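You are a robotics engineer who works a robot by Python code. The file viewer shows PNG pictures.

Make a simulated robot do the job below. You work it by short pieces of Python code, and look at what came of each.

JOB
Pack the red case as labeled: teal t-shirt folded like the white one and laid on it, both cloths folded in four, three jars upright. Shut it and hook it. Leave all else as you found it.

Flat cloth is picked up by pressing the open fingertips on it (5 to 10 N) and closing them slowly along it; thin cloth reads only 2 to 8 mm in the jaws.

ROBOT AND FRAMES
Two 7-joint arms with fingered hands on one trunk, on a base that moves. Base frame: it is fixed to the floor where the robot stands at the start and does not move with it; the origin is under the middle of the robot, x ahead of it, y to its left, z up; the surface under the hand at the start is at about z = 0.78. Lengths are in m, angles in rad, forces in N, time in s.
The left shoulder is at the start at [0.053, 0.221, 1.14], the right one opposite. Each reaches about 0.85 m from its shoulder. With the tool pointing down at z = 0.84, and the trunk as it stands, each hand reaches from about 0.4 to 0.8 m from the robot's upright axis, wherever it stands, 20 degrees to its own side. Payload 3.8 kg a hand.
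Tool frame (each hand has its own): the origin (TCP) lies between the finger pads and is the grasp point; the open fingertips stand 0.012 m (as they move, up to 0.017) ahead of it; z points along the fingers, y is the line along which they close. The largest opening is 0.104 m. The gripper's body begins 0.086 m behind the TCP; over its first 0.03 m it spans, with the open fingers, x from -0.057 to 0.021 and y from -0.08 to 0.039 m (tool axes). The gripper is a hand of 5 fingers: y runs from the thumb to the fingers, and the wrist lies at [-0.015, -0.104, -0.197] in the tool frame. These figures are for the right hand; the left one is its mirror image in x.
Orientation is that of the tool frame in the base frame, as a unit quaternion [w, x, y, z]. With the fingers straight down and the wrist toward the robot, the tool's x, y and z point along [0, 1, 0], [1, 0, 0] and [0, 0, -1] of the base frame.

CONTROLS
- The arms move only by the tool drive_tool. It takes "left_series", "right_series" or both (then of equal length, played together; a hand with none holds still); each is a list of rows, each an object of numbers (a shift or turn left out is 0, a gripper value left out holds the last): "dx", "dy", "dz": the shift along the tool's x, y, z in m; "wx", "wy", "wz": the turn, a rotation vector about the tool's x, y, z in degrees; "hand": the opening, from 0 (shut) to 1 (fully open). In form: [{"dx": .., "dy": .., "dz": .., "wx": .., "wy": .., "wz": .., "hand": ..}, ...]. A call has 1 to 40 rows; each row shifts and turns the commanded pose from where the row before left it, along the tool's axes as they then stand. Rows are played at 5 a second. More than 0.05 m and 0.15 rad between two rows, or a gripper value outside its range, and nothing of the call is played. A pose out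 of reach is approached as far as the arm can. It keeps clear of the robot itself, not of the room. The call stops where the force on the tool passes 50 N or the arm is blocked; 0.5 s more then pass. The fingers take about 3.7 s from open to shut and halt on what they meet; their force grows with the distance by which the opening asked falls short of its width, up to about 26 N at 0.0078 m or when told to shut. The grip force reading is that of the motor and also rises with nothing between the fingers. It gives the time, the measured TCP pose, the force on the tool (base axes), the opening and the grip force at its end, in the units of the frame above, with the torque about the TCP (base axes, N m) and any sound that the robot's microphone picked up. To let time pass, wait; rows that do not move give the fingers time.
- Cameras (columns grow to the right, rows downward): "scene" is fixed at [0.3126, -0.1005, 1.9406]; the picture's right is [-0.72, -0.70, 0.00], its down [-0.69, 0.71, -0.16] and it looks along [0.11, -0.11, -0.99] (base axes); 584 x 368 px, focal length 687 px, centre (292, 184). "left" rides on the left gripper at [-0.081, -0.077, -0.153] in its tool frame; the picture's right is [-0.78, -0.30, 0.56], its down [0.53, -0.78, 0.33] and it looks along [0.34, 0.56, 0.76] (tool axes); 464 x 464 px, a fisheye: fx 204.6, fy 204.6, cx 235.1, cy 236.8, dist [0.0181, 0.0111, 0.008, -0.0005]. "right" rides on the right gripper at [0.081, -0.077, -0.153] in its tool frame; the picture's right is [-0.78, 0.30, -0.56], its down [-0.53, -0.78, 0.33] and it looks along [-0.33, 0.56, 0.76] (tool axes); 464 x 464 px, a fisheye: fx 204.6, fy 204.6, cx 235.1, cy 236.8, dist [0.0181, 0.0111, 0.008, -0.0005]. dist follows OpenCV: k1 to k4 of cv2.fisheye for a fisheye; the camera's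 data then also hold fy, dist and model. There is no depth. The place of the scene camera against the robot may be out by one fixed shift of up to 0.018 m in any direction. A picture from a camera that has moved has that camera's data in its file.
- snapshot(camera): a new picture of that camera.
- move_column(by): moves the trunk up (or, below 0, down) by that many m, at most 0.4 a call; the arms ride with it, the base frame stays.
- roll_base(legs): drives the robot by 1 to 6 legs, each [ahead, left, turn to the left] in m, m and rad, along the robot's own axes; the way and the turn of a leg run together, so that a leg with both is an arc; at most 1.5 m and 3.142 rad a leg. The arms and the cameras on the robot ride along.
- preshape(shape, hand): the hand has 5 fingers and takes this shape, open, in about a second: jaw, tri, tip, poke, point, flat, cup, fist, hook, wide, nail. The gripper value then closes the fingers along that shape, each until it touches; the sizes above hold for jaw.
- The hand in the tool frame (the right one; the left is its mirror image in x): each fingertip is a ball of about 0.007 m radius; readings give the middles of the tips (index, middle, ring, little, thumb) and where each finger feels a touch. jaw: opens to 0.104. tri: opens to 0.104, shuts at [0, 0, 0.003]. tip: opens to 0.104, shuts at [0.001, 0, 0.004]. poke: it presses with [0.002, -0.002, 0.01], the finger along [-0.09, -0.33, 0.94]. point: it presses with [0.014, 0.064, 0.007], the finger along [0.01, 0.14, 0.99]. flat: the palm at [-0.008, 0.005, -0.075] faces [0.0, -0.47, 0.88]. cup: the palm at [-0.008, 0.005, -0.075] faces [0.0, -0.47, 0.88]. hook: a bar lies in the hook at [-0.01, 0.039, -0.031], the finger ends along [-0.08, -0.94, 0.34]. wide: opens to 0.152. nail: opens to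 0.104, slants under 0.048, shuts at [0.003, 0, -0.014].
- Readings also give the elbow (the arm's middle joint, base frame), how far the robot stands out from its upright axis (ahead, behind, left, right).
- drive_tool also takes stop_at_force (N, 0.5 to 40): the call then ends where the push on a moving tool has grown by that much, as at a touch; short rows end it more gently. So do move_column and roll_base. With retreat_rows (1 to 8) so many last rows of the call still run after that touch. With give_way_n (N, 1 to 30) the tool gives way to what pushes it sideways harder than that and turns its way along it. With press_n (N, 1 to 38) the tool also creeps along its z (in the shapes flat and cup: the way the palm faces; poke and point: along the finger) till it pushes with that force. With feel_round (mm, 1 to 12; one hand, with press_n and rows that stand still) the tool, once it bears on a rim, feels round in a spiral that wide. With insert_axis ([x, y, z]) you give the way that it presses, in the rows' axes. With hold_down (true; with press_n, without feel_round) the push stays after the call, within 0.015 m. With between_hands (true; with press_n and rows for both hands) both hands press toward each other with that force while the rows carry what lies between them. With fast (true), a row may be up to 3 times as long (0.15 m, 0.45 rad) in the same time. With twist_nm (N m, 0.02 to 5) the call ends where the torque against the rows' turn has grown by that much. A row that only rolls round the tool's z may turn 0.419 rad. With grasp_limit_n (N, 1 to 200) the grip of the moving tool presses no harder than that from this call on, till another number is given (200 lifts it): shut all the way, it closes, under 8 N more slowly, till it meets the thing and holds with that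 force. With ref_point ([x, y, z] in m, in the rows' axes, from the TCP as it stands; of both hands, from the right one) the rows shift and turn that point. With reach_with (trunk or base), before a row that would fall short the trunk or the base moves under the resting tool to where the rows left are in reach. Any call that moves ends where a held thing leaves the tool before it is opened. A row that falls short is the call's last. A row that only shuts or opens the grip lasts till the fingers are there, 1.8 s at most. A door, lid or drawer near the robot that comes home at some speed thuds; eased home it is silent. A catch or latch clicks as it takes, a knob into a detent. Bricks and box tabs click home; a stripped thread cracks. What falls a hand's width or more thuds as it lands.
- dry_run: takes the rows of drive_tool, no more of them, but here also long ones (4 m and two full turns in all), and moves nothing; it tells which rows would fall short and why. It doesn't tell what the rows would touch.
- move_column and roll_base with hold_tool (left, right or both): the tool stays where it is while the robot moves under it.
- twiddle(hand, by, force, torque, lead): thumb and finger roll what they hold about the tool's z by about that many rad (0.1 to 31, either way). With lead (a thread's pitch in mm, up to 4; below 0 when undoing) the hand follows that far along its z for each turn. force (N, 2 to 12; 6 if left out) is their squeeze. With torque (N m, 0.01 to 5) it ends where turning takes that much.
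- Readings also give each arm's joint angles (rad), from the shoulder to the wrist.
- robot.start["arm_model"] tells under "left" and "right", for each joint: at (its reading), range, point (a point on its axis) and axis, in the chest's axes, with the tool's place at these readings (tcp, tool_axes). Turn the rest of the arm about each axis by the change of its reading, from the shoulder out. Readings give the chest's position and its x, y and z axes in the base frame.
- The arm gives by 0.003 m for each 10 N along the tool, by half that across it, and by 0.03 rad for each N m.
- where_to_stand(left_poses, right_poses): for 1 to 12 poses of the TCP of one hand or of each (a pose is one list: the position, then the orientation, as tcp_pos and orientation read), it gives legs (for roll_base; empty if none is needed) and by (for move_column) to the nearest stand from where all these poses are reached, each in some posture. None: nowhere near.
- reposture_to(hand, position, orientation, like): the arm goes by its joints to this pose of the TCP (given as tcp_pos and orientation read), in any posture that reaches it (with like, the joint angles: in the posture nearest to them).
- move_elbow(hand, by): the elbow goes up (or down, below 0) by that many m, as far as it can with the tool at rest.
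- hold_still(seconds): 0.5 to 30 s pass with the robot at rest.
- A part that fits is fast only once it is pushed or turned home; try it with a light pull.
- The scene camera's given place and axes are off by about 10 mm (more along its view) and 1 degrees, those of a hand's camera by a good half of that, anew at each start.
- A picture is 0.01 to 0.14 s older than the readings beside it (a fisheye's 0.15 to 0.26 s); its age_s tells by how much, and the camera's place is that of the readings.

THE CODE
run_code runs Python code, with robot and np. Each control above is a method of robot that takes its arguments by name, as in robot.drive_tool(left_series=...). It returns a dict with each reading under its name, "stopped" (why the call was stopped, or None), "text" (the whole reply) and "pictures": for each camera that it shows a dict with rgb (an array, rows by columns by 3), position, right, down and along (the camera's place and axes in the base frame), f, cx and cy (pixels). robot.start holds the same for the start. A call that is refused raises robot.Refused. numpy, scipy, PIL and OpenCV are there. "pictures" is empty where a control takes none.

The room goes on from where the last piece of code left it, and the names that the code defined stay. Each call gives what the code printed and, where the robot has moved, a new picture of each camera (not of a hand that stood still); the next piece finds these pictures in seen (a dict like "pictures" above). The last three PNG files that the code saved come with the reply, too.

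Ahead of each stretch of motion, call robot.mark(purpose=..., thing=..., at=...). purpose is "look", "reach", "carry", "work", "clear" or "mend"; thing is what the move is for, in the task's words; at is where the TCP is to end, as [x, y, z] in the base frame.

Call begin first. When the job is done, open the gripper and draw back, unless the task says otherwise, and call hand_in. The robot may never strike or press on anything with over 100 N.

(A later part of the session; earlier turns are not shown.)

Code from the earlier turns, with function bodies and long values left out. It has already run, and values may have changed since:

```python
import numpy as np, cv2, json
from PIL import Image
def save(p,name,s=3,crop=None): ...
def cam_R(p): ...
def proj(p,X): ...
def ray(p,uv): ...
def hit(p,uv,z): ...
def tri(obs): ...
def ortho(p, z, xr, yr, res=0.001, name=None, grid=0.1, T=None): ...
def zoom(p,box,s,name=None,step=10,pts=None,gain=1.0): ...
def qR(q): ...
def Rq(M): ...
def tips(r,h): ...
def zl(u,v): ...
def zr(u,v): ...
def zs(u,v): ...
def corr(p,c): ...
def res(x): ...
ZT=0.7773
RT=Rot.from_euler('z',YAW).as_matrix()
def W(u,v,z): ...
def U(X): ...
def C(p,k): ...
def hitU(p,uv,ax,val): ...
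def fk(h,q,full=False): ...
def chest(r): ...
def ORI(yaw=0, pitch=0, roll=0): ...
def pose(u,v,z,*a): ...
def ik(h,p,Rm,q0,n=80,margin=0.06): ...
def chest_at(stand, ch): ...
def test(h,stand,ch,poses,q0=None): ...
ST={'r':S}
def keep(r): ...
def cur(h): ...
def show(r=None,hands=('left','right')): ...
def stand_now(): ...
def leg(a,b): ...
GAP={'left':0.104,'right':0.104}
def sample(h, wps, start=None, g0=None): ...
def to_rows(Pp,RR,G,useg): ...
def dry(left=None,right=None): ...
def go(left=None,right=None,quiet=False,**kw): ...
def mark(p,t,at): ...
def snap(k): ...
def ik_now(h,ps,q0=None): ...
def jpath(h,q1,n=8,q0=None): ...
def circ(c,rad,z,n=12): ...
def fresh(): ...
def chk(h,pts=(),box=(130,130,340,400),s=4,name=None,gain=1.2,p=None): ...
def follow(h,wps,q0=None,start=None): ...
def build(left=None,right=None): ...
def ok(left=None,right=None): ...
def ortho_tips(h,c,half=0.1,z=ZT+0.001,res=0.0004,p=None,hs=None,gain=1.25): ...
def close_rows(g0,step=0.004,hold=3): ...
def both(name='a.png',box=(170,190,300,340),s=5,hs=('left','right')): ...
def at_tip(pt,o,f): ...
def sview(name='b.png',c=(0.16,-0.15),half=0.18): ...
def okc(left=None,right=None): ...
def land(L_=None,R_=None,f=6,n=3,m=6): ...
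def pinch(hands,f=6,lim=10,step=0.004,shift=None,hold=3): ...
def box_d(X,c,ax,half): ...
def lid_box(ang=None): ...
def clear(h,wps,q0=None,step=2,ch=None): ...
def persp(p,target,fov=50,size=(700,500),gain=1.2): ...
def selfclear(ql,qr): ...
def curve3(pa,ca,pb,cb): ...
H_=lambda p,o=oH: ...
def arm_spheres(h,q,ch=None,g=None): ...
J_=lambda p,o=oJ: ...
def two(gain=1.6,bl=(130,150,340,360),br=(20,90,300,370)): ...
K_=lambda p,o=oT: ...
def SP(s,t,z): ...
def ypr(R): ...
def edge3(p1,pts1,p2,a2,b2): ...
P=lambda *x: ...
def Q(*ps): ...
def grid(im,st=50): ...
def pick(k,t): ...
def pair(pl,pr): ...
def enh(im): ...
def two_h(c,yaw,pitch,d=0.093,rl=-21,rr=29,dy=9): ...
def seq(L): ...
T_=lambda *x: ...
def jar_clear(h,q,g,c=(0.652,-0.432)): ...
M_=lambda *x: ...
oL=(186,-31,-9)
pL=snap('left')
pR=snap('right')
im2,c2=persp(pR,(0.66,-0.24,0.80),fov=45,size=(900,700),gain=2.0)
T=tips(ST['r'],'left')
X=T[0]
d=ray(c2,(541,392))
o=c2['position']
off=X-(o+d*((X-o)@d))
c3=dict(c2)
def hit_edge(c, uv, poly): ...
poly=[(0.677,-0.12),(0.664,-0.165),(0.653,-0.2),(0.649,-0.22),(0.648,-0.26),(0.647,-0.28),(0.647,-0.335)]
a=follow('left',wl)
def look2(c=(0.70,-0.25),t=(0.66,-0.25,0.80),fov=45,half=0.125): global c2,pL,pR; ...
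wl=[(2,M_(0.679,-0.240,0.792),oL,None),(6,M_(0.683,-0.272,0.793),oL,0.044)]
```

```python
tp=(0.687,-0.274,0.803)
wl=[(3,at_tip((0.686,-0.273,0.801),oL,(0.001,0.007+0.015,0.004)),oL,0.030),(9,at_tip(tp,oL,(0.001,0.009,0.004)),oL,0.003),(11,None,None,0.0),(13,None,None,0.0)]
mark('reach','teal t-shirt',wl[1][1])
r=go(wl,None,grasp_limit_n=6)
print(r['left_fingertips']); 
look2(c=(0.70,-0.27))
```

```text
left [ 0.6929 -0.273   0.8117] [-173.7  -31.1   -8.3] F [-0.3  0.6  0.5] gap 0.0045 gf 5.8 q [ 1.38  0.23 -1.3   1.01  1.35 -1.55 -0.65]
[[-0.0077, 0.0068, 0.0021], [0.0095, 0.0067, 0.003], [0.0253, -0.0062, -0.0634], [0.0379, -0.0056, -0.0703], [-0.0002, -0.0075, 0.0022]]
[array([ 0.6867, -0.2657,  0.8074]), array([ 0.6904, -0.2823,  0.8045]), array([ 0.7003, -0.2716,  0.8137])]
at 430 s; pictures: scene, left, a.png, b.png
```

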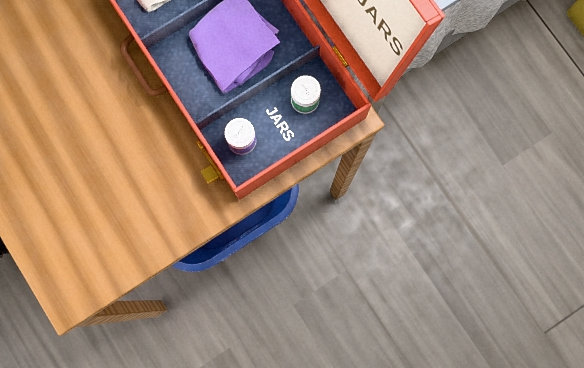

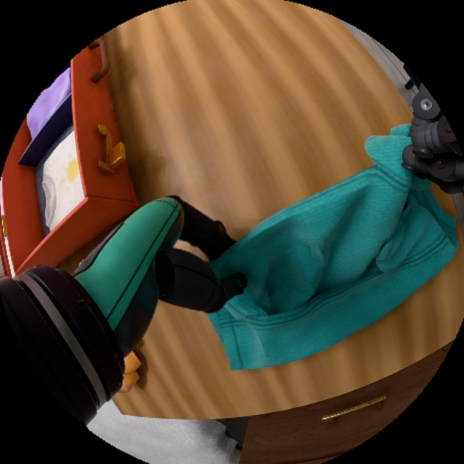

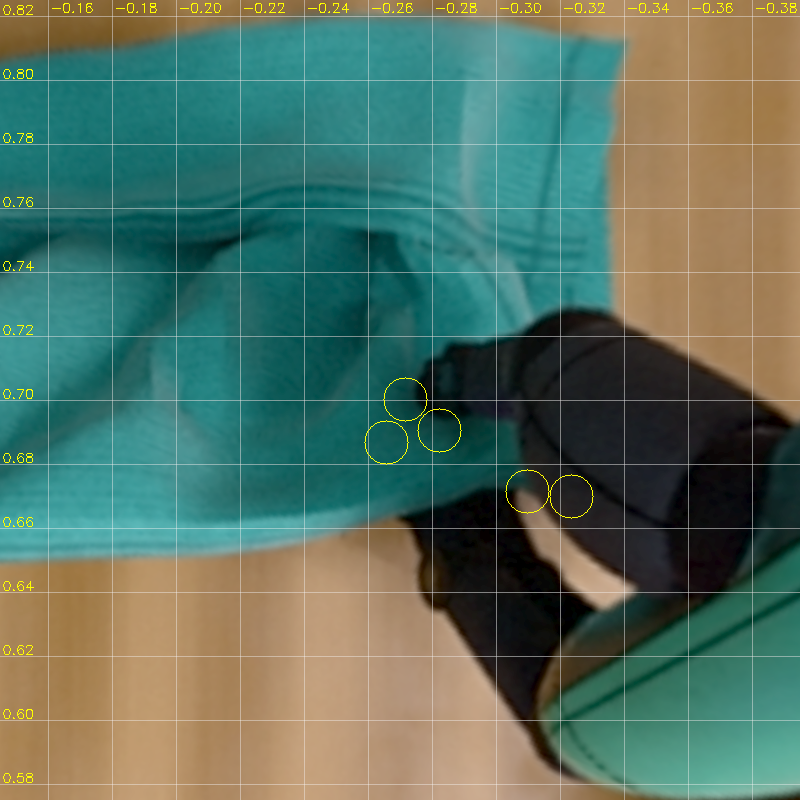

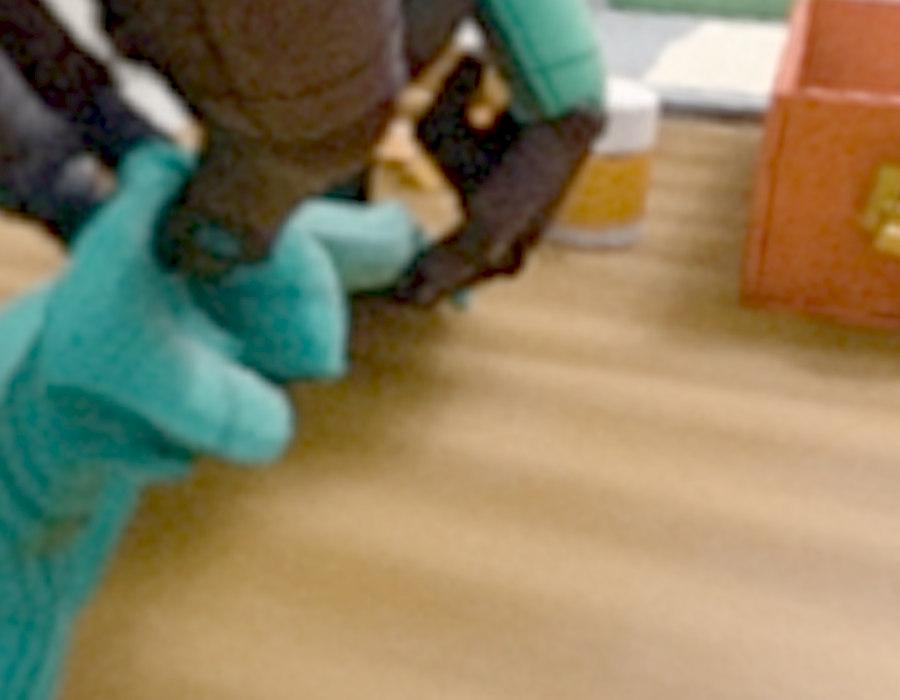

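```python
wl=[(6,(0.700,-0.276,0.822),(186,2,-5),None),(13,(0.718,-0.276,0.808),(186,35,-2),None)]
wr=[(6,(0.695,-0.118,0.860),(-20,0,-15),None),(13,(0.724,-0.112,0.823),(-40,-18,0),None)]
a=follow('left',wl); b=follow('right',wr)
for i in range(0,14,2): print(i,a[i][0].round(2),round(a[i][1],4),b[i][0].round(2),round(b[i][1],4),selfclear(a[i][0],b[i][0]))
print(selfclear(a[-1][0],b[-1][0]))
print(ok(wl,wr))
```

```text
0 [ 1.38  0.23 -1.3   1.01  1.35 -1.55 -0.65] 0.0 [ 1.14  0.92 -1.43  2.36  0.59 -0.59  0.01] 0.0 (np.float64(0.057), 'cam', 'finger')
2 [ 1.34  0.31 -1.24  1.09  1.38 -1.49 -0.67] 0.0 [ 1.15  0.85 -1.41  2.34  0.6  -0.72  0.08] 0.0 (np.float64(0.053), 'cam', 'finger')
4 [ 1.25  0.44 -1.13  1.22  1.49 -1.37 -0.77] 0.0 [ 1.19  0.69 -1.41  2.27  0.65 -0.98  0.2 ] 0.0 (np.float64(0.05), 'cam', 'finger')
6 [ 1.14  0.53 -1.02  1.28  1.62 -1.27 -0.92] 0.0 [ 1.22  0.53 -1.4   2.15  0.72 -1.18  0.3 ] 0.0 (np.float64(0.054), 'cam', 'finger')
8 [ 1.02  0.58 -0.91  1.28  1.77 -1.19 -1.1 ] 0.0 [ 1.22  0.42 -1.39  2.04  0.79 -1.3   0.41] 0.0 (np.float64(0.066), 'cam', 'finger')
10 [ 0.9   0.59 -0.79  1.23  1.94 -1.17 -1.32] 0.0 [ 1.22  0.32 -1.38  1.9   0.86 -1.4   0.51] 0.0 (np.float64(0.068), 'palm', 'finger')
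12 [ 0.84  0.57 -0.71  1.16  2.06 -1.2  -1.48] 0.0 [ 1.21  0.25 -1.37  1.8   0.91 -1.45  0.57] 0.0 (np.float64(0.067), 'finger', 'finger')
(np.float64(0.066), 'finger', 'finger')
True
at 430 s; pictures: scene
```

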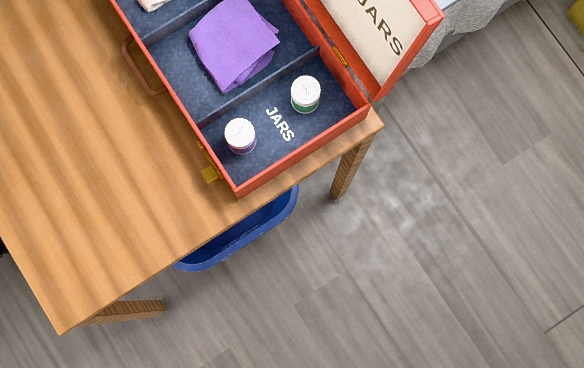

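```python
mark('work','teal t-shirt',(0.718,-0.276,0.808))
r=go(wl,wr)
pL=snap('left'); pR=snap('right')
Image.fromarray(np.hstack([ortho_tips('right',(0.72,-0.17),half=0.19,p=pR,res=0.0005,gain=1.8,z=ZT+0.008),ortho_tips('left',(0.72,-0.17),half=0.19,p=pL,res=0.0005,gain=1.5,z=ZT+0.008)])).save('a.png')
print(U(pL['position']),U(pR['position']))
```

```text
left [ 0.7173 -0.2759  0.8085] [-173.7   35.2   -2.3] F [ 1.4  0.7 -2.2] gap 0.0045 gf 6.0 q [ 0.82  0.56 -0.68  1.15  2.06 -1.21 -1.49]
right [ 0.7246 -0.1116  0.8229] [-40.1 -18.2   0.1] F [0.1 0.3 0.2] gap 0.0095 gf 8.1 q [ 1.21  0.24 -1.37  1.78  0.92 -1.46  0.58]
[ 0.86   -0.1871  0.889 ] [ 0.7575 -0.0323  0.99  ]
at 433 s; pictures: scene, right, left, a.png
```

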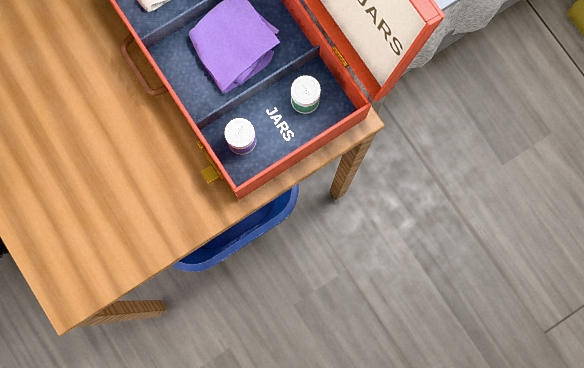

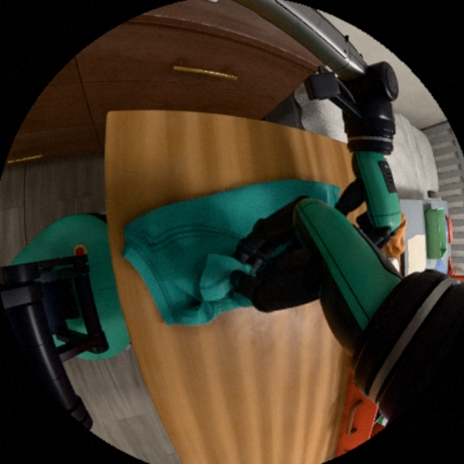

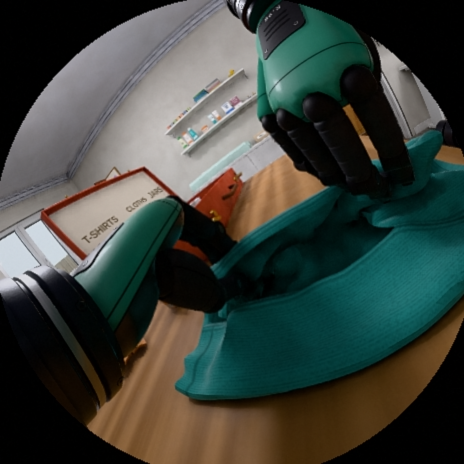

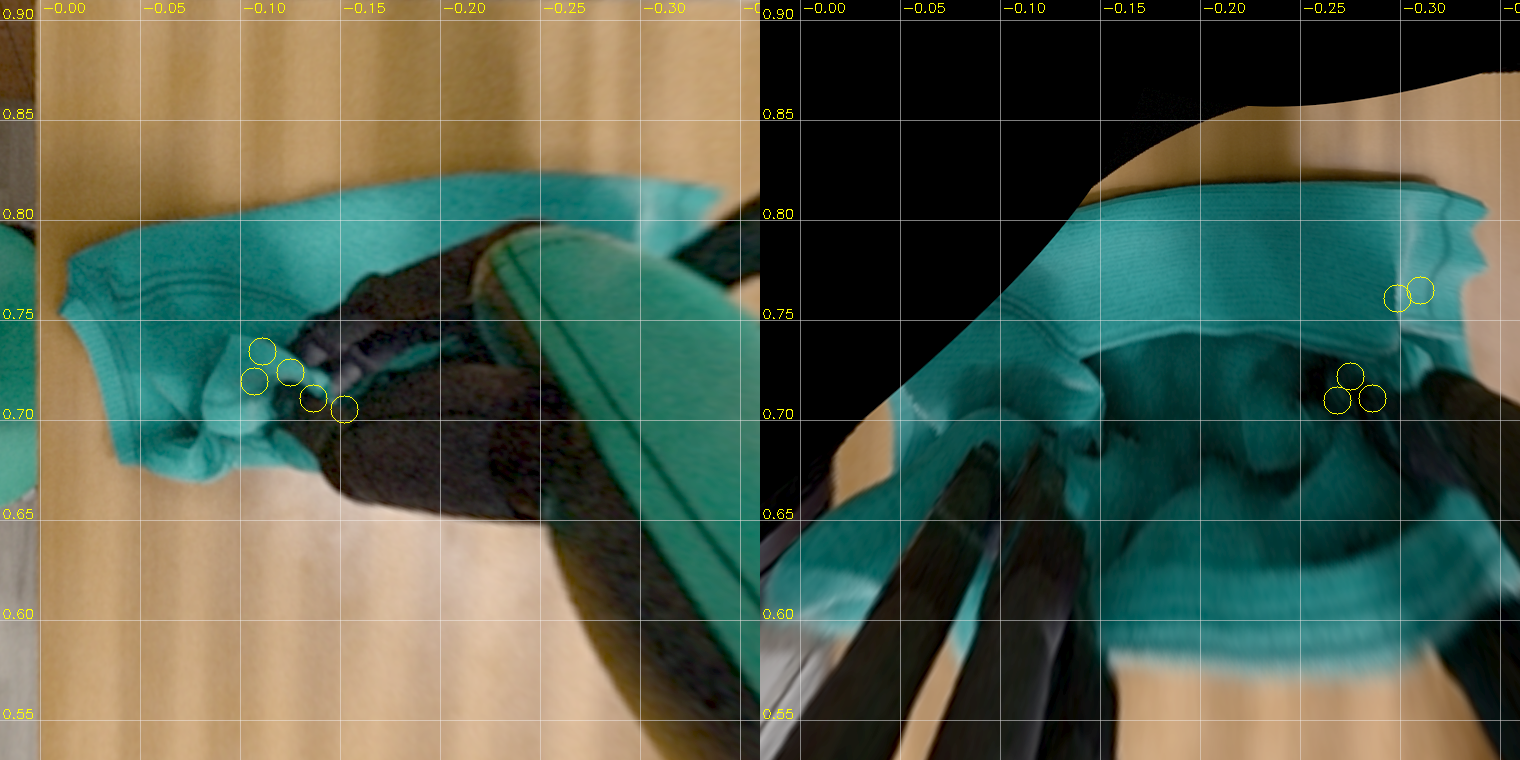

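```python
im2,c2=persp(pL,(0.72,-0.22,0.81),fov=90,size=(1100,650),gain=1.8)
Image.fromarray(im2).save('a.png')
zoom(pR,(110,150,420,350),3.8,'b.png',20,None,1.8);
print(proj(c2,tips(ST['r'],'left')).round(0),proj(c2,tips(ST['r'],'right')).round(0))
```

```text
[[413. 292.]
 [365. 292.]
 [160. 179.]
 [ 97. 167.]
 [382. 328.]] [[995. 378.]
 [911. 350.]
 [854. 308.]
 [800. 260.]
 [997. 322.]]
at 433 s; pictures: a.png, b.png
```

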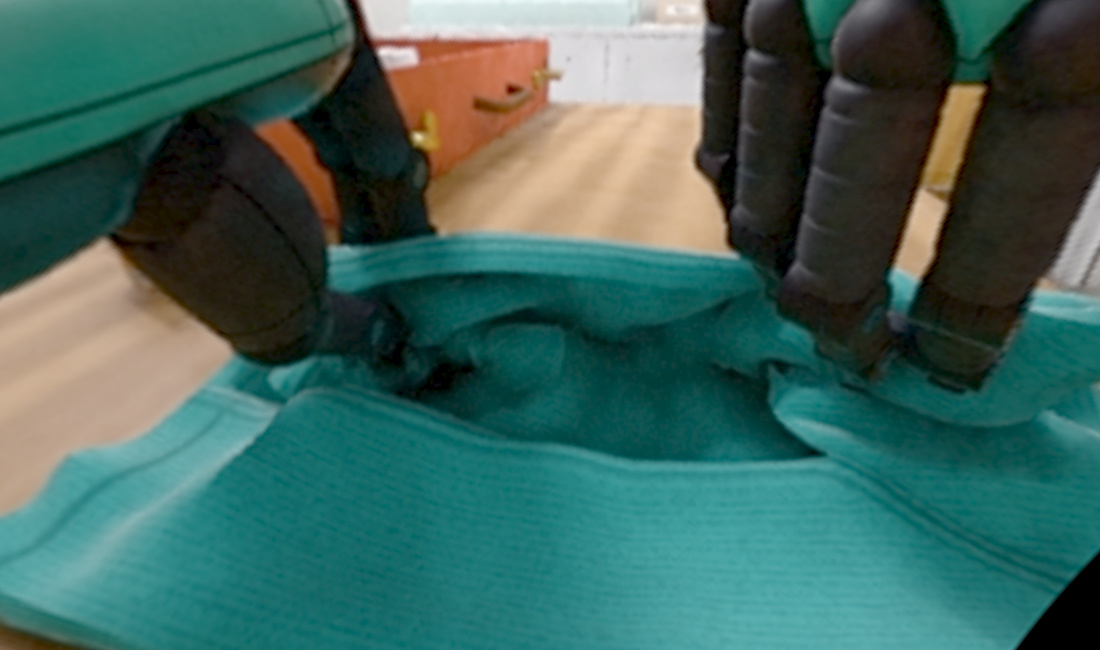

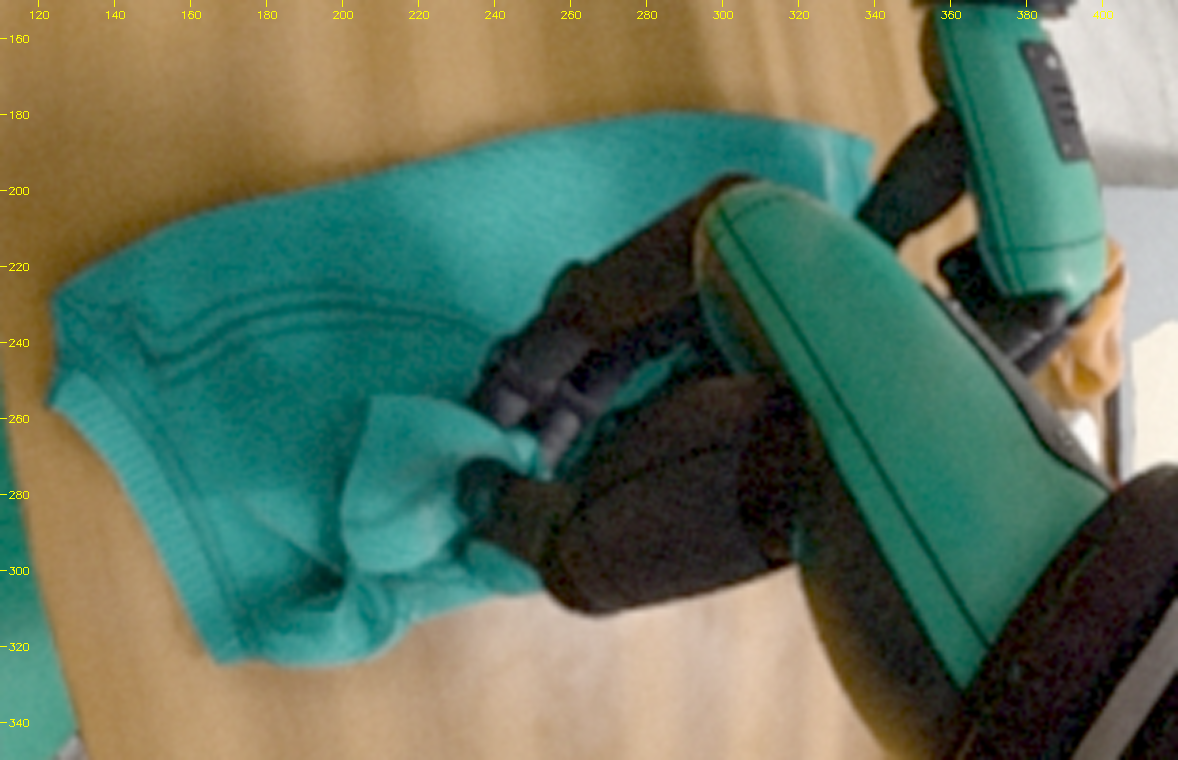

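```python
wl=[(3,(0.723,-0.278,0.812),(186,40,-2),0.018),(10,(0.730,-0.350,0.811),(186,42,-2),0.02),(15,(0.735,-0.36,0.90),(186,5,-2),0.04)]
a=follow('left',wl); qr=np.array(ST['r']['right_joint angles'])
for i in range(0,16,3): print(i,a[i][0].round(2),round(a[i][1],4),selfclear(a[i][0],qr),jar_clear('left',a[i][0],0.02,(0.648,-0.426)))
if ok(wl,None):
    mark('clear','teal t-shirt',(0.735,-0.36,0.90))
    r=go(wl,None)
    pL=snap('left'); pR=snap('right')
    Image.fromarray(np.hstack([ortho_tips('right',(0.72,-0.17),half=0.19,p=pR,res=0.0005,gain=1.8,z=ZT+0.008),ortho_tips('left',(0.72,-0.17),half=0.19,p=pL,res=0.0005,gain=1.5,z=ZT+0.008)])).save('a.png')
    print(U(pL['position']),U(pR['position']))
```

```text
0 [ 0.82  0.56 -0.68  1.15  2.06 -1.21 -1.49] 0.0 (np.float64(0.067), 'finger', 'finger') 0.081
3 [ 0.8   0.53 -0.64  1.09  2.12 -1.26 -1.57] 0.0 (np.float64(0.07), 'finger', 'finger') 0.083
6 [ 0.91  0.45 -0.65  0.87  2.12 -1.34 -1.64] 0.0 (np.float64(0.097), 'finger', 'finger') 0.063
9 [ 1.21  0.22 -0.67  0.21  2.1  -1.51 -1.88] 0.0011 (np.float64(0.034), 'elbow', 'cam') 0.042
12 [ 1.46  0.08 -0.79  0.05  1.98 -1.53 -1.86] 0.0709 (np.float64(0.026), 'elbow', 'cam') 0.035
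15 [ 1.89 -0.38 -1.    0.05  1.77 -1.66 -1.92] 0.3994 (np.float64(0.052), 'elbow', 'wrist') 0.247
stretched 1.32 rows 20
left hand would fall short: row 12, 13 (row 12: the arm is stretched; short by 0.004 m and 0.0 rad; another posture of the arm reaches the last pose; with reach_with the robot looks for a place from which the rows are in reach)
at 433 s; pictures: scene
```

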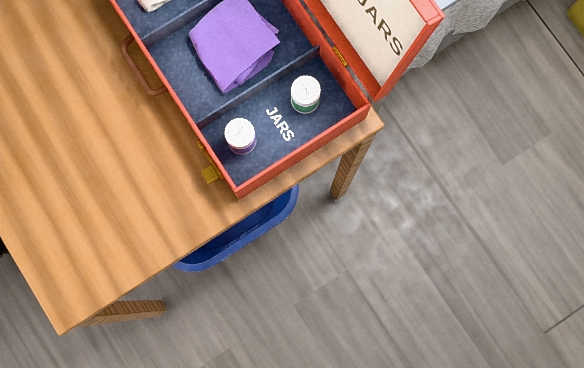

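```python
wl=[(3,(0.723,-0.278,0.812),(188,39,2),0.018),(10,(0.730,-0.349,0.811),(198,40,14),0.02),(13,(0.735,-0.352,0.85),(208,25,10),0.03),(18,(0.745,-0.335,0.90),(232,0,0),0.04)]
a=follow('left',wl)
for i in range(0,19,2): print(i,a[i][0].round(2),round(a[i][1],4),selfclear(a[i][0],qr),jar_clear('left',a[i][0],0.02,(0.648,-0.426)))
print(ok(wl,None))
```

```text
0 [ 0.82  0.56 -0.68  1.15  2.06 -1.21 -1.49] 0.0 (np.float64(0.067), 'finger', 'finger') 0.081
2 [ 0.77  0.58 -0.64  1.2   2.08 -1.16 -1.52] 0.0 (np.float64(0.064), 'finger', 'finger') 0.083
4 [ 0.71  0.59 -0.6   1.26  2.09 -1.08 -1.55] 0.0 (np.float64(0.065), 'finger', 'finger') 0.082
6 [ 0.72  0.57 -0.59  1.23  2.07 -1.01 -1.58] 0.0 (np.float64(0.063), 'cam', 'finger') 0.069
8 [ 0.73  0.54 -0.58  1.19  2.05 -0.93 -1.61] 0.0 (np.float64(0.059), 'cam', 'finger') 0.057
10 [ 0.69  0.54 -0.56  1.24  2.02 -0.8  -1.62] 0.0 (np.float64(0.044), 'cam', 'finger') 0.057
12 [ 0.81  0.67 -0.74  1.41  1.78 -0.66 -1.17] 0.0 (np.float64(0.032), 'cam', 'finger') 0.059
14 [ 1.01  0.76 -0.93  1.53  1.44 -0.69 -0.57] 0.0 (np.float64(0.032), 'cam', 'palm') 0.068
16 [ 1.17  0.73 -1.01  1.57  1.2  -0.96 -0.09] 0.0 (np.float64(0.041), 'cam', 'palm') 0.085
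18 [ 1.25  0.69 -1.04  1.55  1.16 -1.12  0.07] 0.0 (np.float64(0.052), 'cam', 'wrist') 0.095
stretched 1.17 rows 21
True
at 433 s; pictures: scene
```

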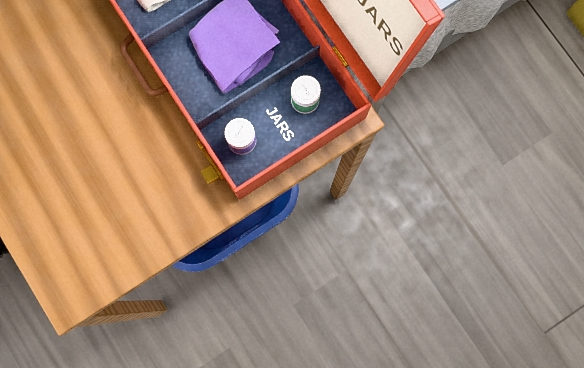

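```python
wl=[(3,(0.723,-0.278,0.812),(187,39,1),0.018),(10,(0.730,-0.349,0.811),(194,40,11),0.02),(14,(0.736,-0.356,0.85),(204,24,7),0.03),(20,(0.745,-0.340,0.90),(230,0,0),0.04)]
mark('clear','teal t-shirt',(0.745,-0.34,0.90))
r=go(wl,None)
pL=snap('left'); pR=snap('right')
Image.fromarray(np.hstack([ortho_tips('right',(0.72,-0.17),half=0.19,p=pR,res=0.0005,gain=1.8,z=ZT+0.008),ortho_tips('left',(0.72,-0.17),half=0.19,p=pL,res=0.0005,gain=1.5,z=ZT+0.008)])).save('a.png')
print(U(pL['position']),U(pR['position']))
```

```text
left [ 0.7449 -0.3405  0.8991] [-130.2    0.3   -0.1] F [ 0.2  0.7 -0.8] gap 0.0384 gf 0.1 q [ 1.26  0.68 -1.05  1.51  1.21 -1.1   0.  ]
[ 0.7354 -0.2304  1.0492] [ 0.7575 -0.0324  0.9899]
at 438 s; pictures: scene, left, a.png
```

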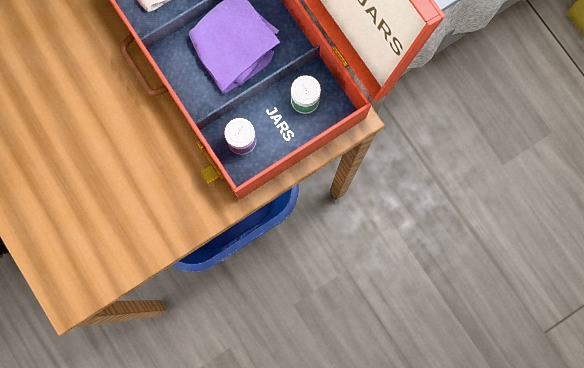

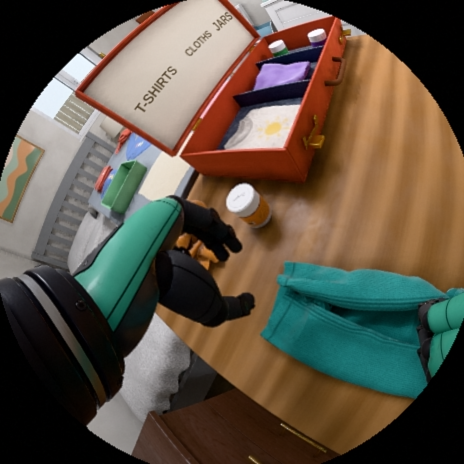

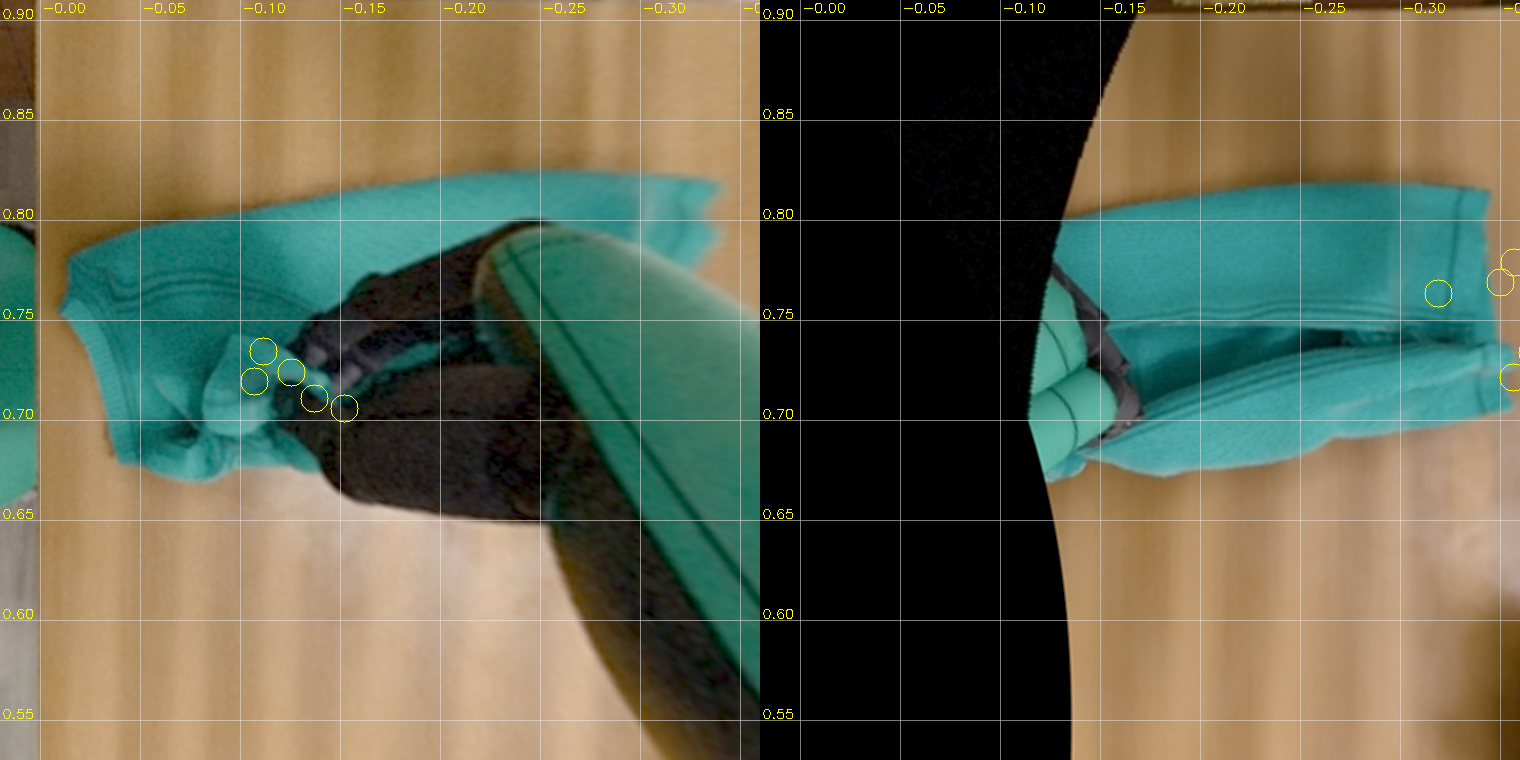

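```python
wr=[(2,(0.726,-0.112,0.820),None,0.006),(6,(0.727,-0.112,0.822),None,0.04),(10,(0.715,-0.115,0.885),(-42,-12,0),None),(18,(0.50,-0.17,0.92),(-55,-5,10),0.06)]
b=follow('right',wr); ql=np.array(ST['r']['left_joint angles'])
for i in range(0,19,3): print(i,b[i][0].round(2),round(b[i][1],4),selfclear(ql,b[i][0]))
w=[(5,(0.745,-0.315,0.80),(266,0,0),0.046),(10,(0.74,-0.29,0.86),(266,5,0)),(15,(0.735,-0.21,0.885),(266,15,0)),(20,(0.73,-0.14,0.83),(266,25,0))]
a=follow('left',w)
for i in range(0,21,4): print(i,a[i][0].round(2),round(a[i][1],4),selfclear(a[i][0],b[-1][0]))
print(ok(None,wr))
```

```text
0 [ 1.21  0.24 -1.37  1.79  0.92 -1.46  0.58] 0.0 (np.float64(0.058), 'cam', 'wrist')
3 [ 1.21  0.23 -1.37  1.78  0.91 -1.45  0.58] 0.0 (np.float64(0.058), 'cam', 'wrist')
6 [ 1.21  0.23 -1.37  1.78  0.91 -1.45  0.58] 0.0 (np.float64(0.057), 'cam', 'wrist')
9 [ 1.25  0.28 -1.3   1.9   0.93 -1.5   0.63] 0.0 (np.float64(0.052), 'cam', 'palm')
12 [ 1.23  0.46 -1.2   2.04  0.97 -1.47  0.66] 0.0 (np.float64(0.061), 'cam', 'palm')
15 [ 1.13  0.86 -1.01  2.17  1.15 -1.32  0.54] 0.0 (np.float64(0.13), 'cam', 'finger')
18 [ 1.06  1.06 -0.91  2.15  1.29 -1.21  0.42] 0.0 (np.float64(0.191), 'cam', 'finger')
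0 [ 1.26  0.68 -1.05  1.51  1.21 -1.1  -0.  ] 0.0 (np.float64(0.191), 'cam', 'finger')
4 [ 1.11  0.67 -1.15  1.65  0.66 -1.13  0.8 ] 0.0 (np.float64(0.11), 'cam', 'finger')
8 [ 1.09  0.72 -1.14  1.8   0.55 -1.23  0.97] 0.0 (np.float64(0.102), 'cam', 'finger')
12 [ 1.07  0.81 -1.12  2.05  0.47 -1.31  1.08] 0.0 (np.float64(0.117), 'cam', 'finger')
16 [ 0.94  0.95 -1.18  2.37  0.18 -1.37  1.28] 0.0 (np.float64(0.122), 'cam', 'cam')
20 [ 0.74  0.99 -1.36  2.44 -0.31 -1.35  1.47] 0.0 (np.float64(0.181), 'cam', 'cam')
True
at 438 s; pictures: scene
```

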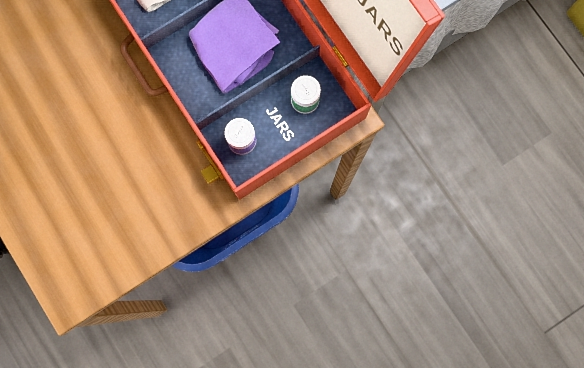

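```python
wr=[(2,(0.726,-0.112,0.820),None,0.006),(6,(0.727,-0.112,0.822),None,0.04),(10,(0.715,-0.115,0.885),(-42,-12,0),None),(18,(0.55,-0.18,0.92),(-55,-5,10),0.06)]
mark('clear','teal t-shirt',(0.55,-0.18,0.92))
r=go(None,wr)
mark('reach','teal t-shirt',(0.745,-0.31,0.80))
r=keep(robot.preshape(shape='jaw',hand='left')); GAP['left']=0.104; show(r,['left'])
pL=snap('left'); pR=snap('right')
Image.fromarray(np.hstack([ortho_tips('right',(0.72,-0.18),half=0.19,p=pR,res=0.0005,gain=1.8,z=ZT+0.008),ortho_tips('left',(0.72,-0.18),half=0.19,p=pL,res=0.0005,gain=1.5,z=ZT+0.008)])).save('a.png')
print(U(pL['position']),U(pR['position']))
```

```text
right [ 0.5492 -0.1793  0.9194] [-55.   -5.   10.1] F [0.6 0.4 0.4] gap 0.0591 gf 0.1 q [ 1.1   0.88 -0.96  2.1   1.18 -1.28  0.51]
left [ 0.7449 -0.3406  0.8991] [-130.2    0.3   -0.1] F [-0.   0.5 -0.9] gap 0.098 gf 0.1 q [ 1.26  0.68 -1.05  1.51  1.21 -1.1  -0.  ]
[ 0.7353 -0.2304  1.0492] [ 0.5588 -0.0973  1.0879]
at 444 s; pictures: scene, right, left, a.png
```

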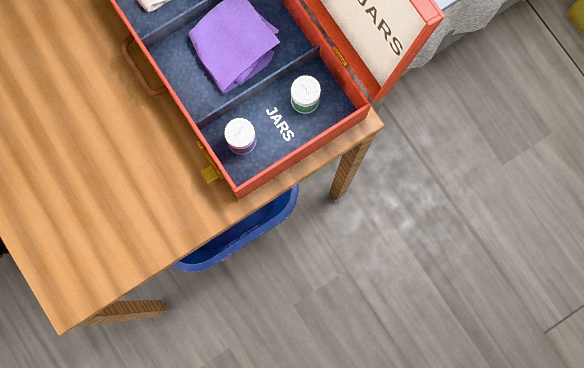

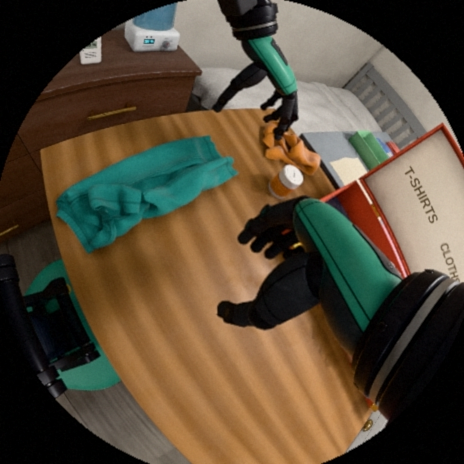

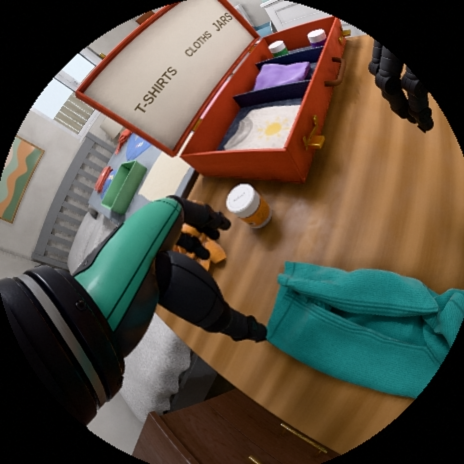

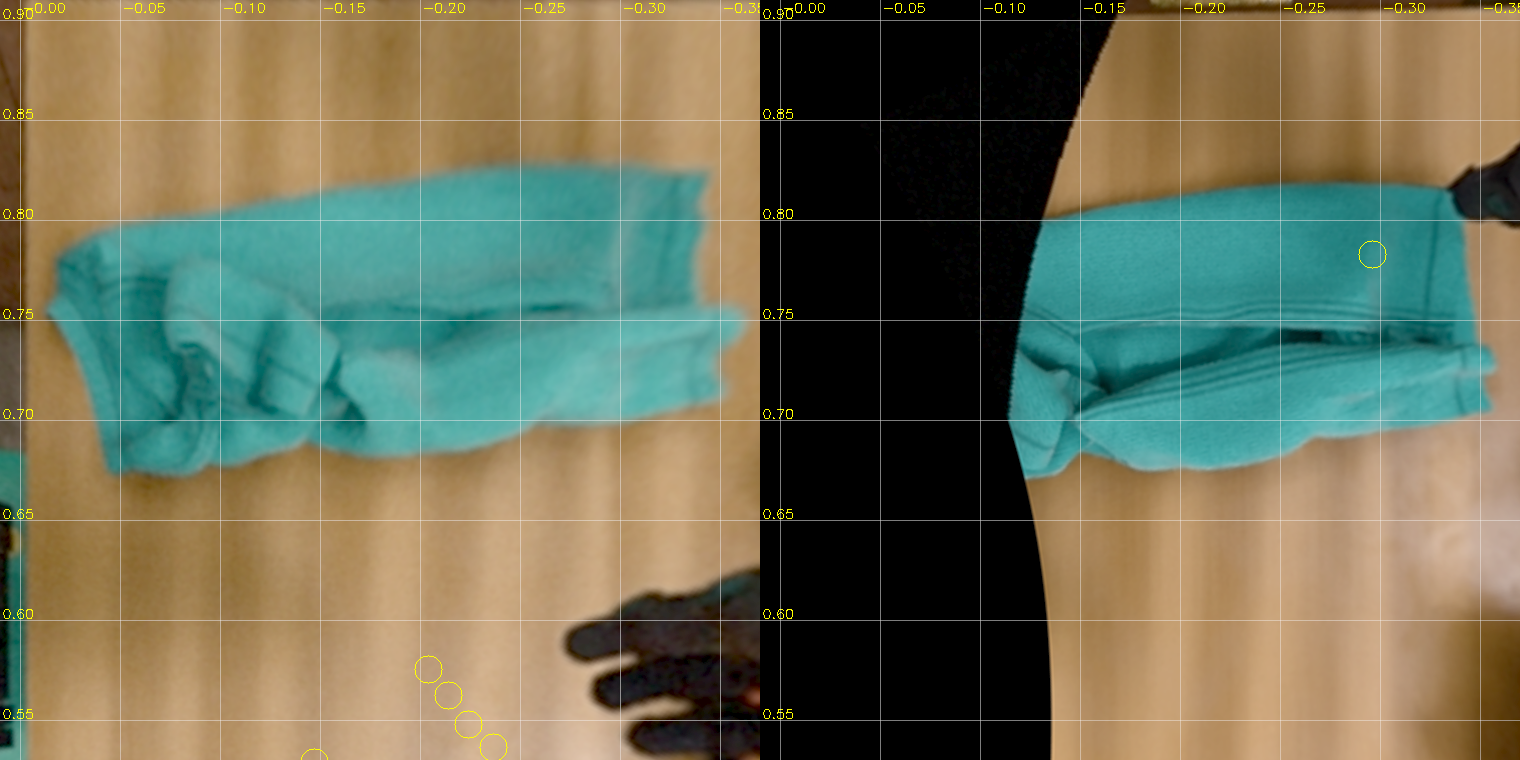

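```python
oH=(-84.5,0,0)
wl=[(7,(0.742,-0.298,0.845),oH,0.046),(10,(0.741,-0.297,0.822),oH,0.046)]
w=wl+[(13,(0.741,-0.28,0.80),oH,0.0),(18,(0.738,-0.262,0.852),(-84.5,4,0)),(23,(0.731,-0.195,0.872),(-84.5,10,0)),(28,(0.725,-0.135,0.835),(-84.5,15,0))]
a=follow('left',w); qr=np.array(ST['r']['right_joint angles'])
for i in range(0,29,4): print(i,a[i][0].round(2),round(a[i][1],4),selfclear(a[i][0],qr))
if ok(w,None):
    mark('reach','teal t-shirt',(0.741,-0.297,0.80))
    r=go(wl,None)
    pL=snap('left'); pR=snap('right')
    Image.fromarray(np.hstack([ortho_tips('right',(0.75,-0.28),half=0.11,p=pR,res=0.0003,gain=1.8,z=ZT+0.015,hs=['left']),ortho_tips('left',(0.75,-0.28),half=0.11,p=pL,res=0.0003,gain=1.5,z=ZT+0.015)])).save('a.png')
    print(U(pL['position']),U(pR['position']))
```

```text
0 [ 1.26  0.68 -1.05  1.51  1.21 -1.1  -0.  ] 0.0 (np.float64(0.143), 'cam', 'finger')
4 [ 1.2   0.71 -1.12  1.73  0.78 -1.21  0.73] 0.0 (np.float64(0.081), 'cam', 'finger')
8 [ 1.13  0.66 -1.17  1.77  0.55 -1.37  1.12] 0.0 (np.float64(0.036), 'cam', 'finger')
12 [ 1.07  0.67 -1.2   1.78  0.49 -1.33  1.16] 0.0 (np.float64(0.026), 'cam', 'finger')
16 [ 1.08  0.71 -1.19  1.9   0.48 -1.39  1.2 ] 0.0 (np.float64(0.039), 'cam', 'finger')
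20 [ 1.08  0.77 -1.18  2.09  0.42 -1.48  1.27] 0.0 (np.float64(0.059), 'cam', 'palm')
24 [ 1.01  0.84 -1.24  2.32  0.25 -1.59  1.4 ] 0.0 (np.float64(0.064), 'cam', 'cam')
28 [ 0.9   0.86 -1.39  2.42 -0.02 -1.62  1.51] 0.0 (np.float64(0.11), 'cam', 'cam')
stretched 1.08 rows 30
stretched 1.08 rows 11
left [ 0.7417 -0.2962  0.8217] [-84.4  -0.    0.3] F [ 0.3  0.6 -0.6] gap 0.0459 gf 0.1 q [ 1.12  0.66 -1.19  1.76  0.53 -1.35  1.13]
[ 0.6549 -0.2269  0.9714] [ 0.5588 -0.0972  1.088 ]
at 447 s; pictures: scene, left, a.png
```

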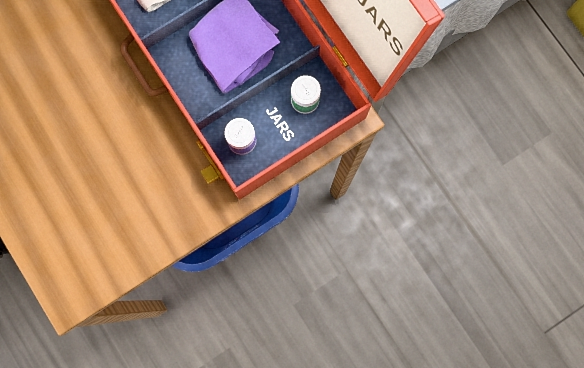

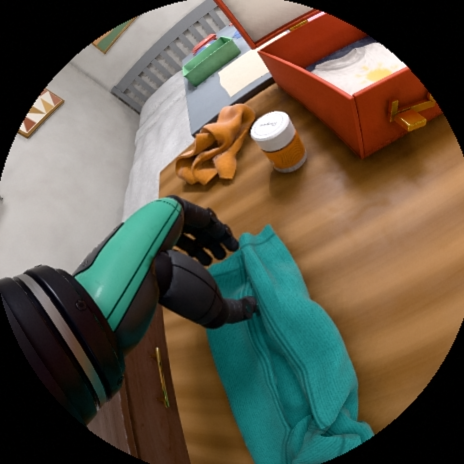

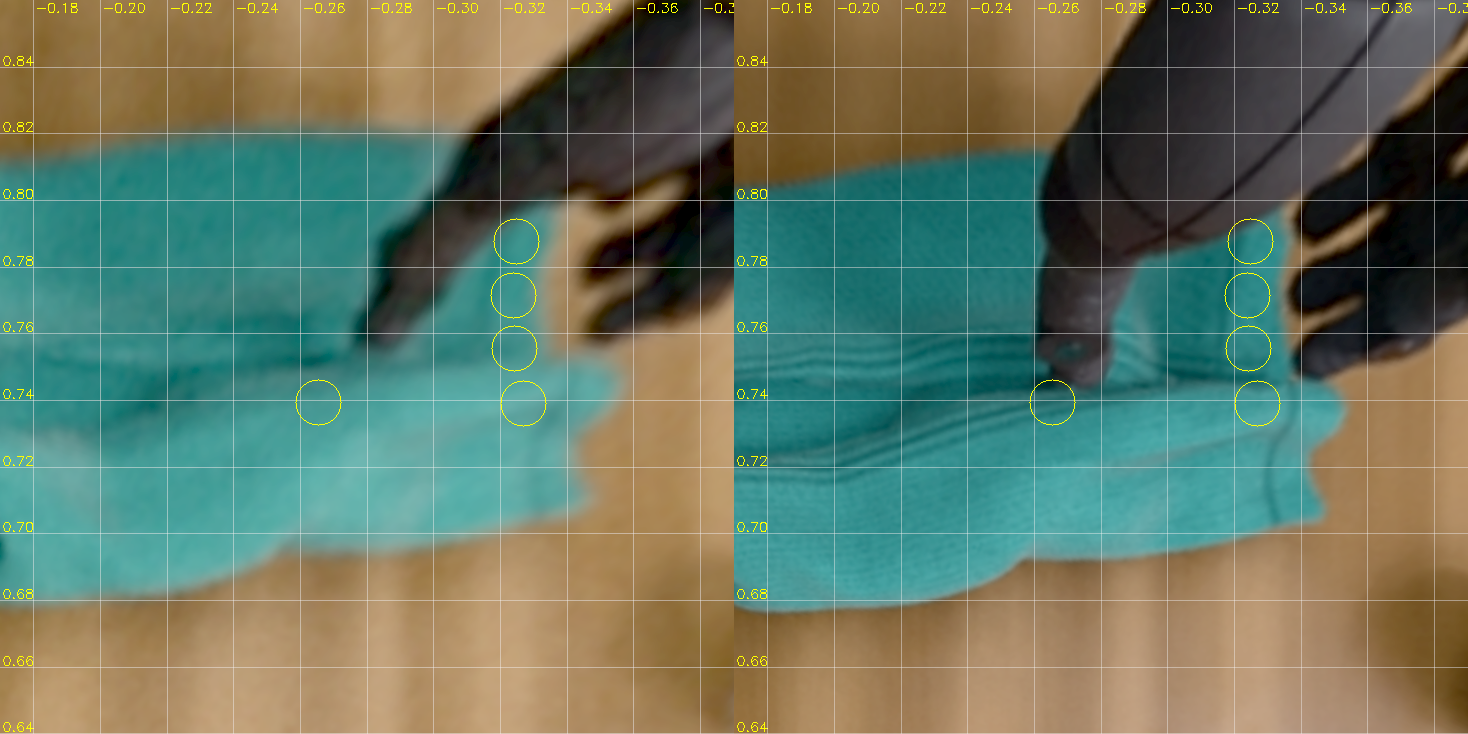

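```python
mark('reach','teal t-shirt',(0.739,-0.28,0.79))
r=land(L_=(0.739,-0.294,0.800),f=7,n=3,m=6)
print([U(x).round(4) for x in tips(ST['r'],'left')])
r=pinch(['left'],f=7,lim=10,shift={'left':(-0.0015,0.016,0)})
pL=snap('left'); pR=snap('right')
Image.fromarray(np.hstack([ortho_tips('right',(0.75,-0.28),half=0.11,p=pR,res=0.0003,gain=1.8,z=ZT+0.012,hs=['left']),ortho_tips('left',(0.75,-0.28),half=0.11,p=pL,res=0.0003,gain=1.5,z=ZT+0.012)])).save('a.png')
```

```text
left [ 0.7387 -0.2945  0.7907] [-84.5   0.1   0.2] F [0.5 0.4 7.2] gap 0.0462 gf 0.0 q [ 1.07  0.64 -1.21  1.72  0.48 -1.29  1.15]
[array([ 0.736 , -0.3253,  0.7871]), array([ 0.7523, -0.3227,  0.7867]), array([ 0.7683, -0.3224,  0.7913]), array([ 0.7844, -0.3234,  0.8027]), array([ 0.7363, -0.2639,  0.7878])]
left [ 0.7374 -0.2799  0.7887] [-84.4   0.5   0.1] F [-0.  -1.2  7.1] gap 0.0171 gf 9.7 q [ 1.04  0.66 -1.21  1.78  0.44 -1.31  1.19]
left tips [-0.0053, 0.014, 0.003] [0.011, 0.0143, 0.0029] [-0.001, -0.007, -0.0008]
at 453 s; pictures: scene, left, a.png
```

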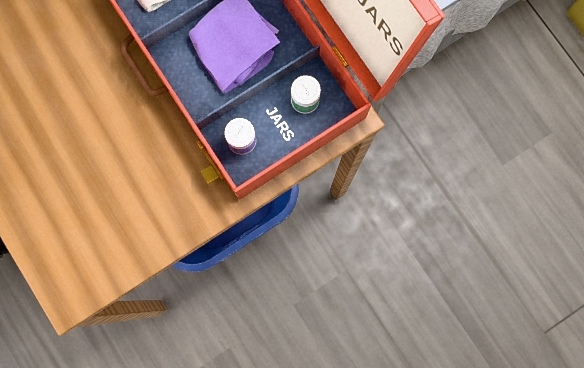

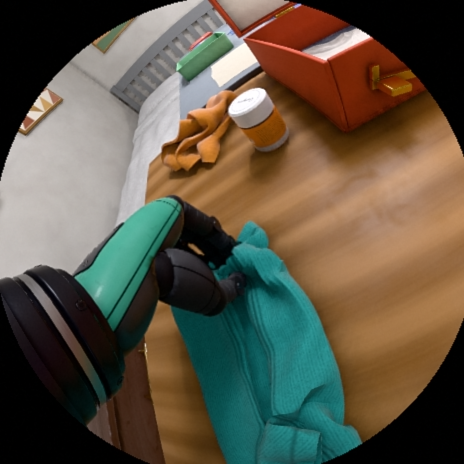

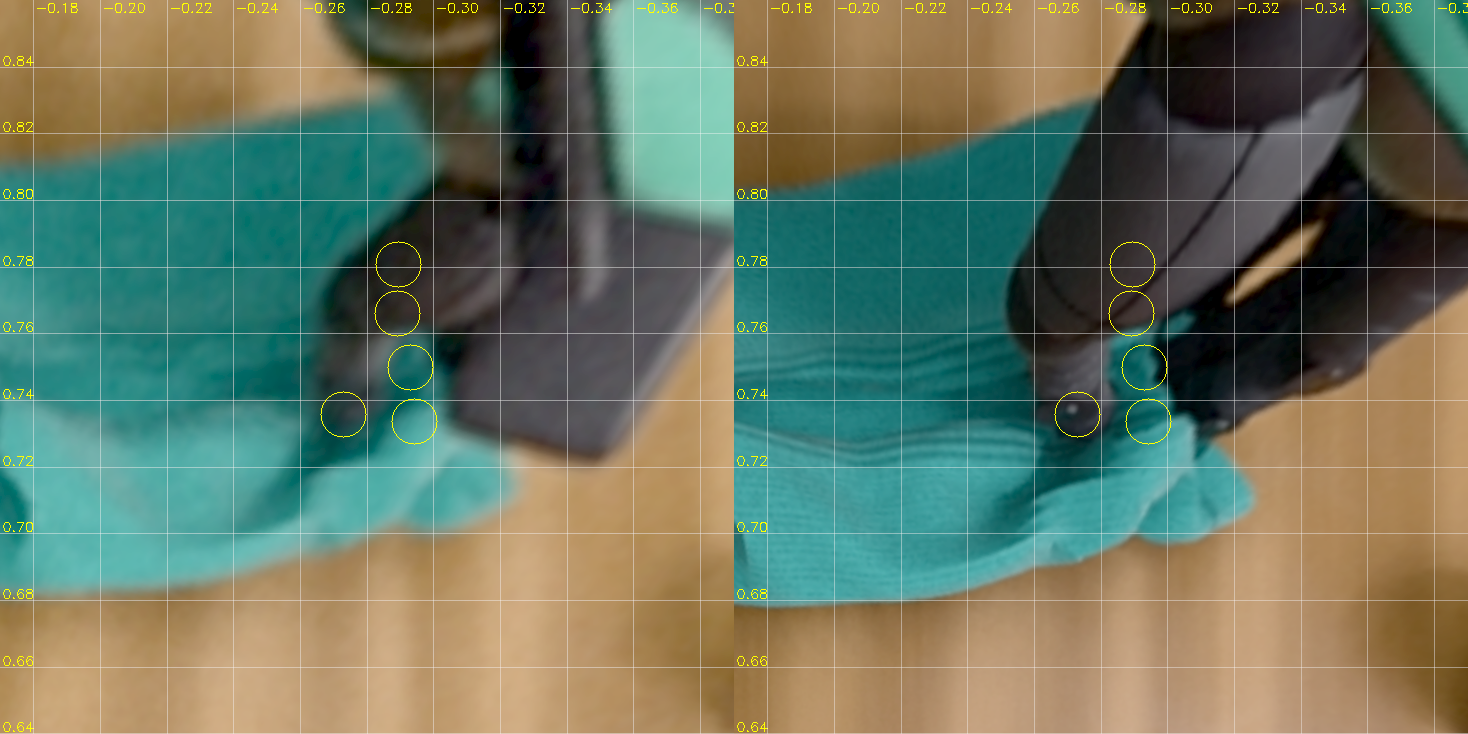

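```python
mark('work','teal t-shirt',(0.724,-0.135,0.835))
r=go([(2,(0.737,-0.278,0.808),oH),(6,(0.735,-0.256,0.853),(-84.5,4,0)),(11,(0.729,-0.195,0.870),(-84.5,10,0))],None)
pL=snap('left'); pR=snap('right')
a,_=persp(pL,(0.74,-0.18,0.82),fov=80,size=(700,600),gain=1.5); b,_=persp(pR,(0.74,-0.18,0.82),fov=50,size=(700,600),gain=1.8)
Image.fromarray(np.hstack([b,a])).save('a.png')
```

```text
left [ 0.7285 -0.1934  0.8658] [-84.6   9.6   0.5] F [ 0.1  0.4 -0.8] gap 0.0118 gf 10.0 q [ 1.01  0.81 -1.22  2.27  0.29 -1.58  1.36]
at 456 s; pictures: scene, left, a.png
```

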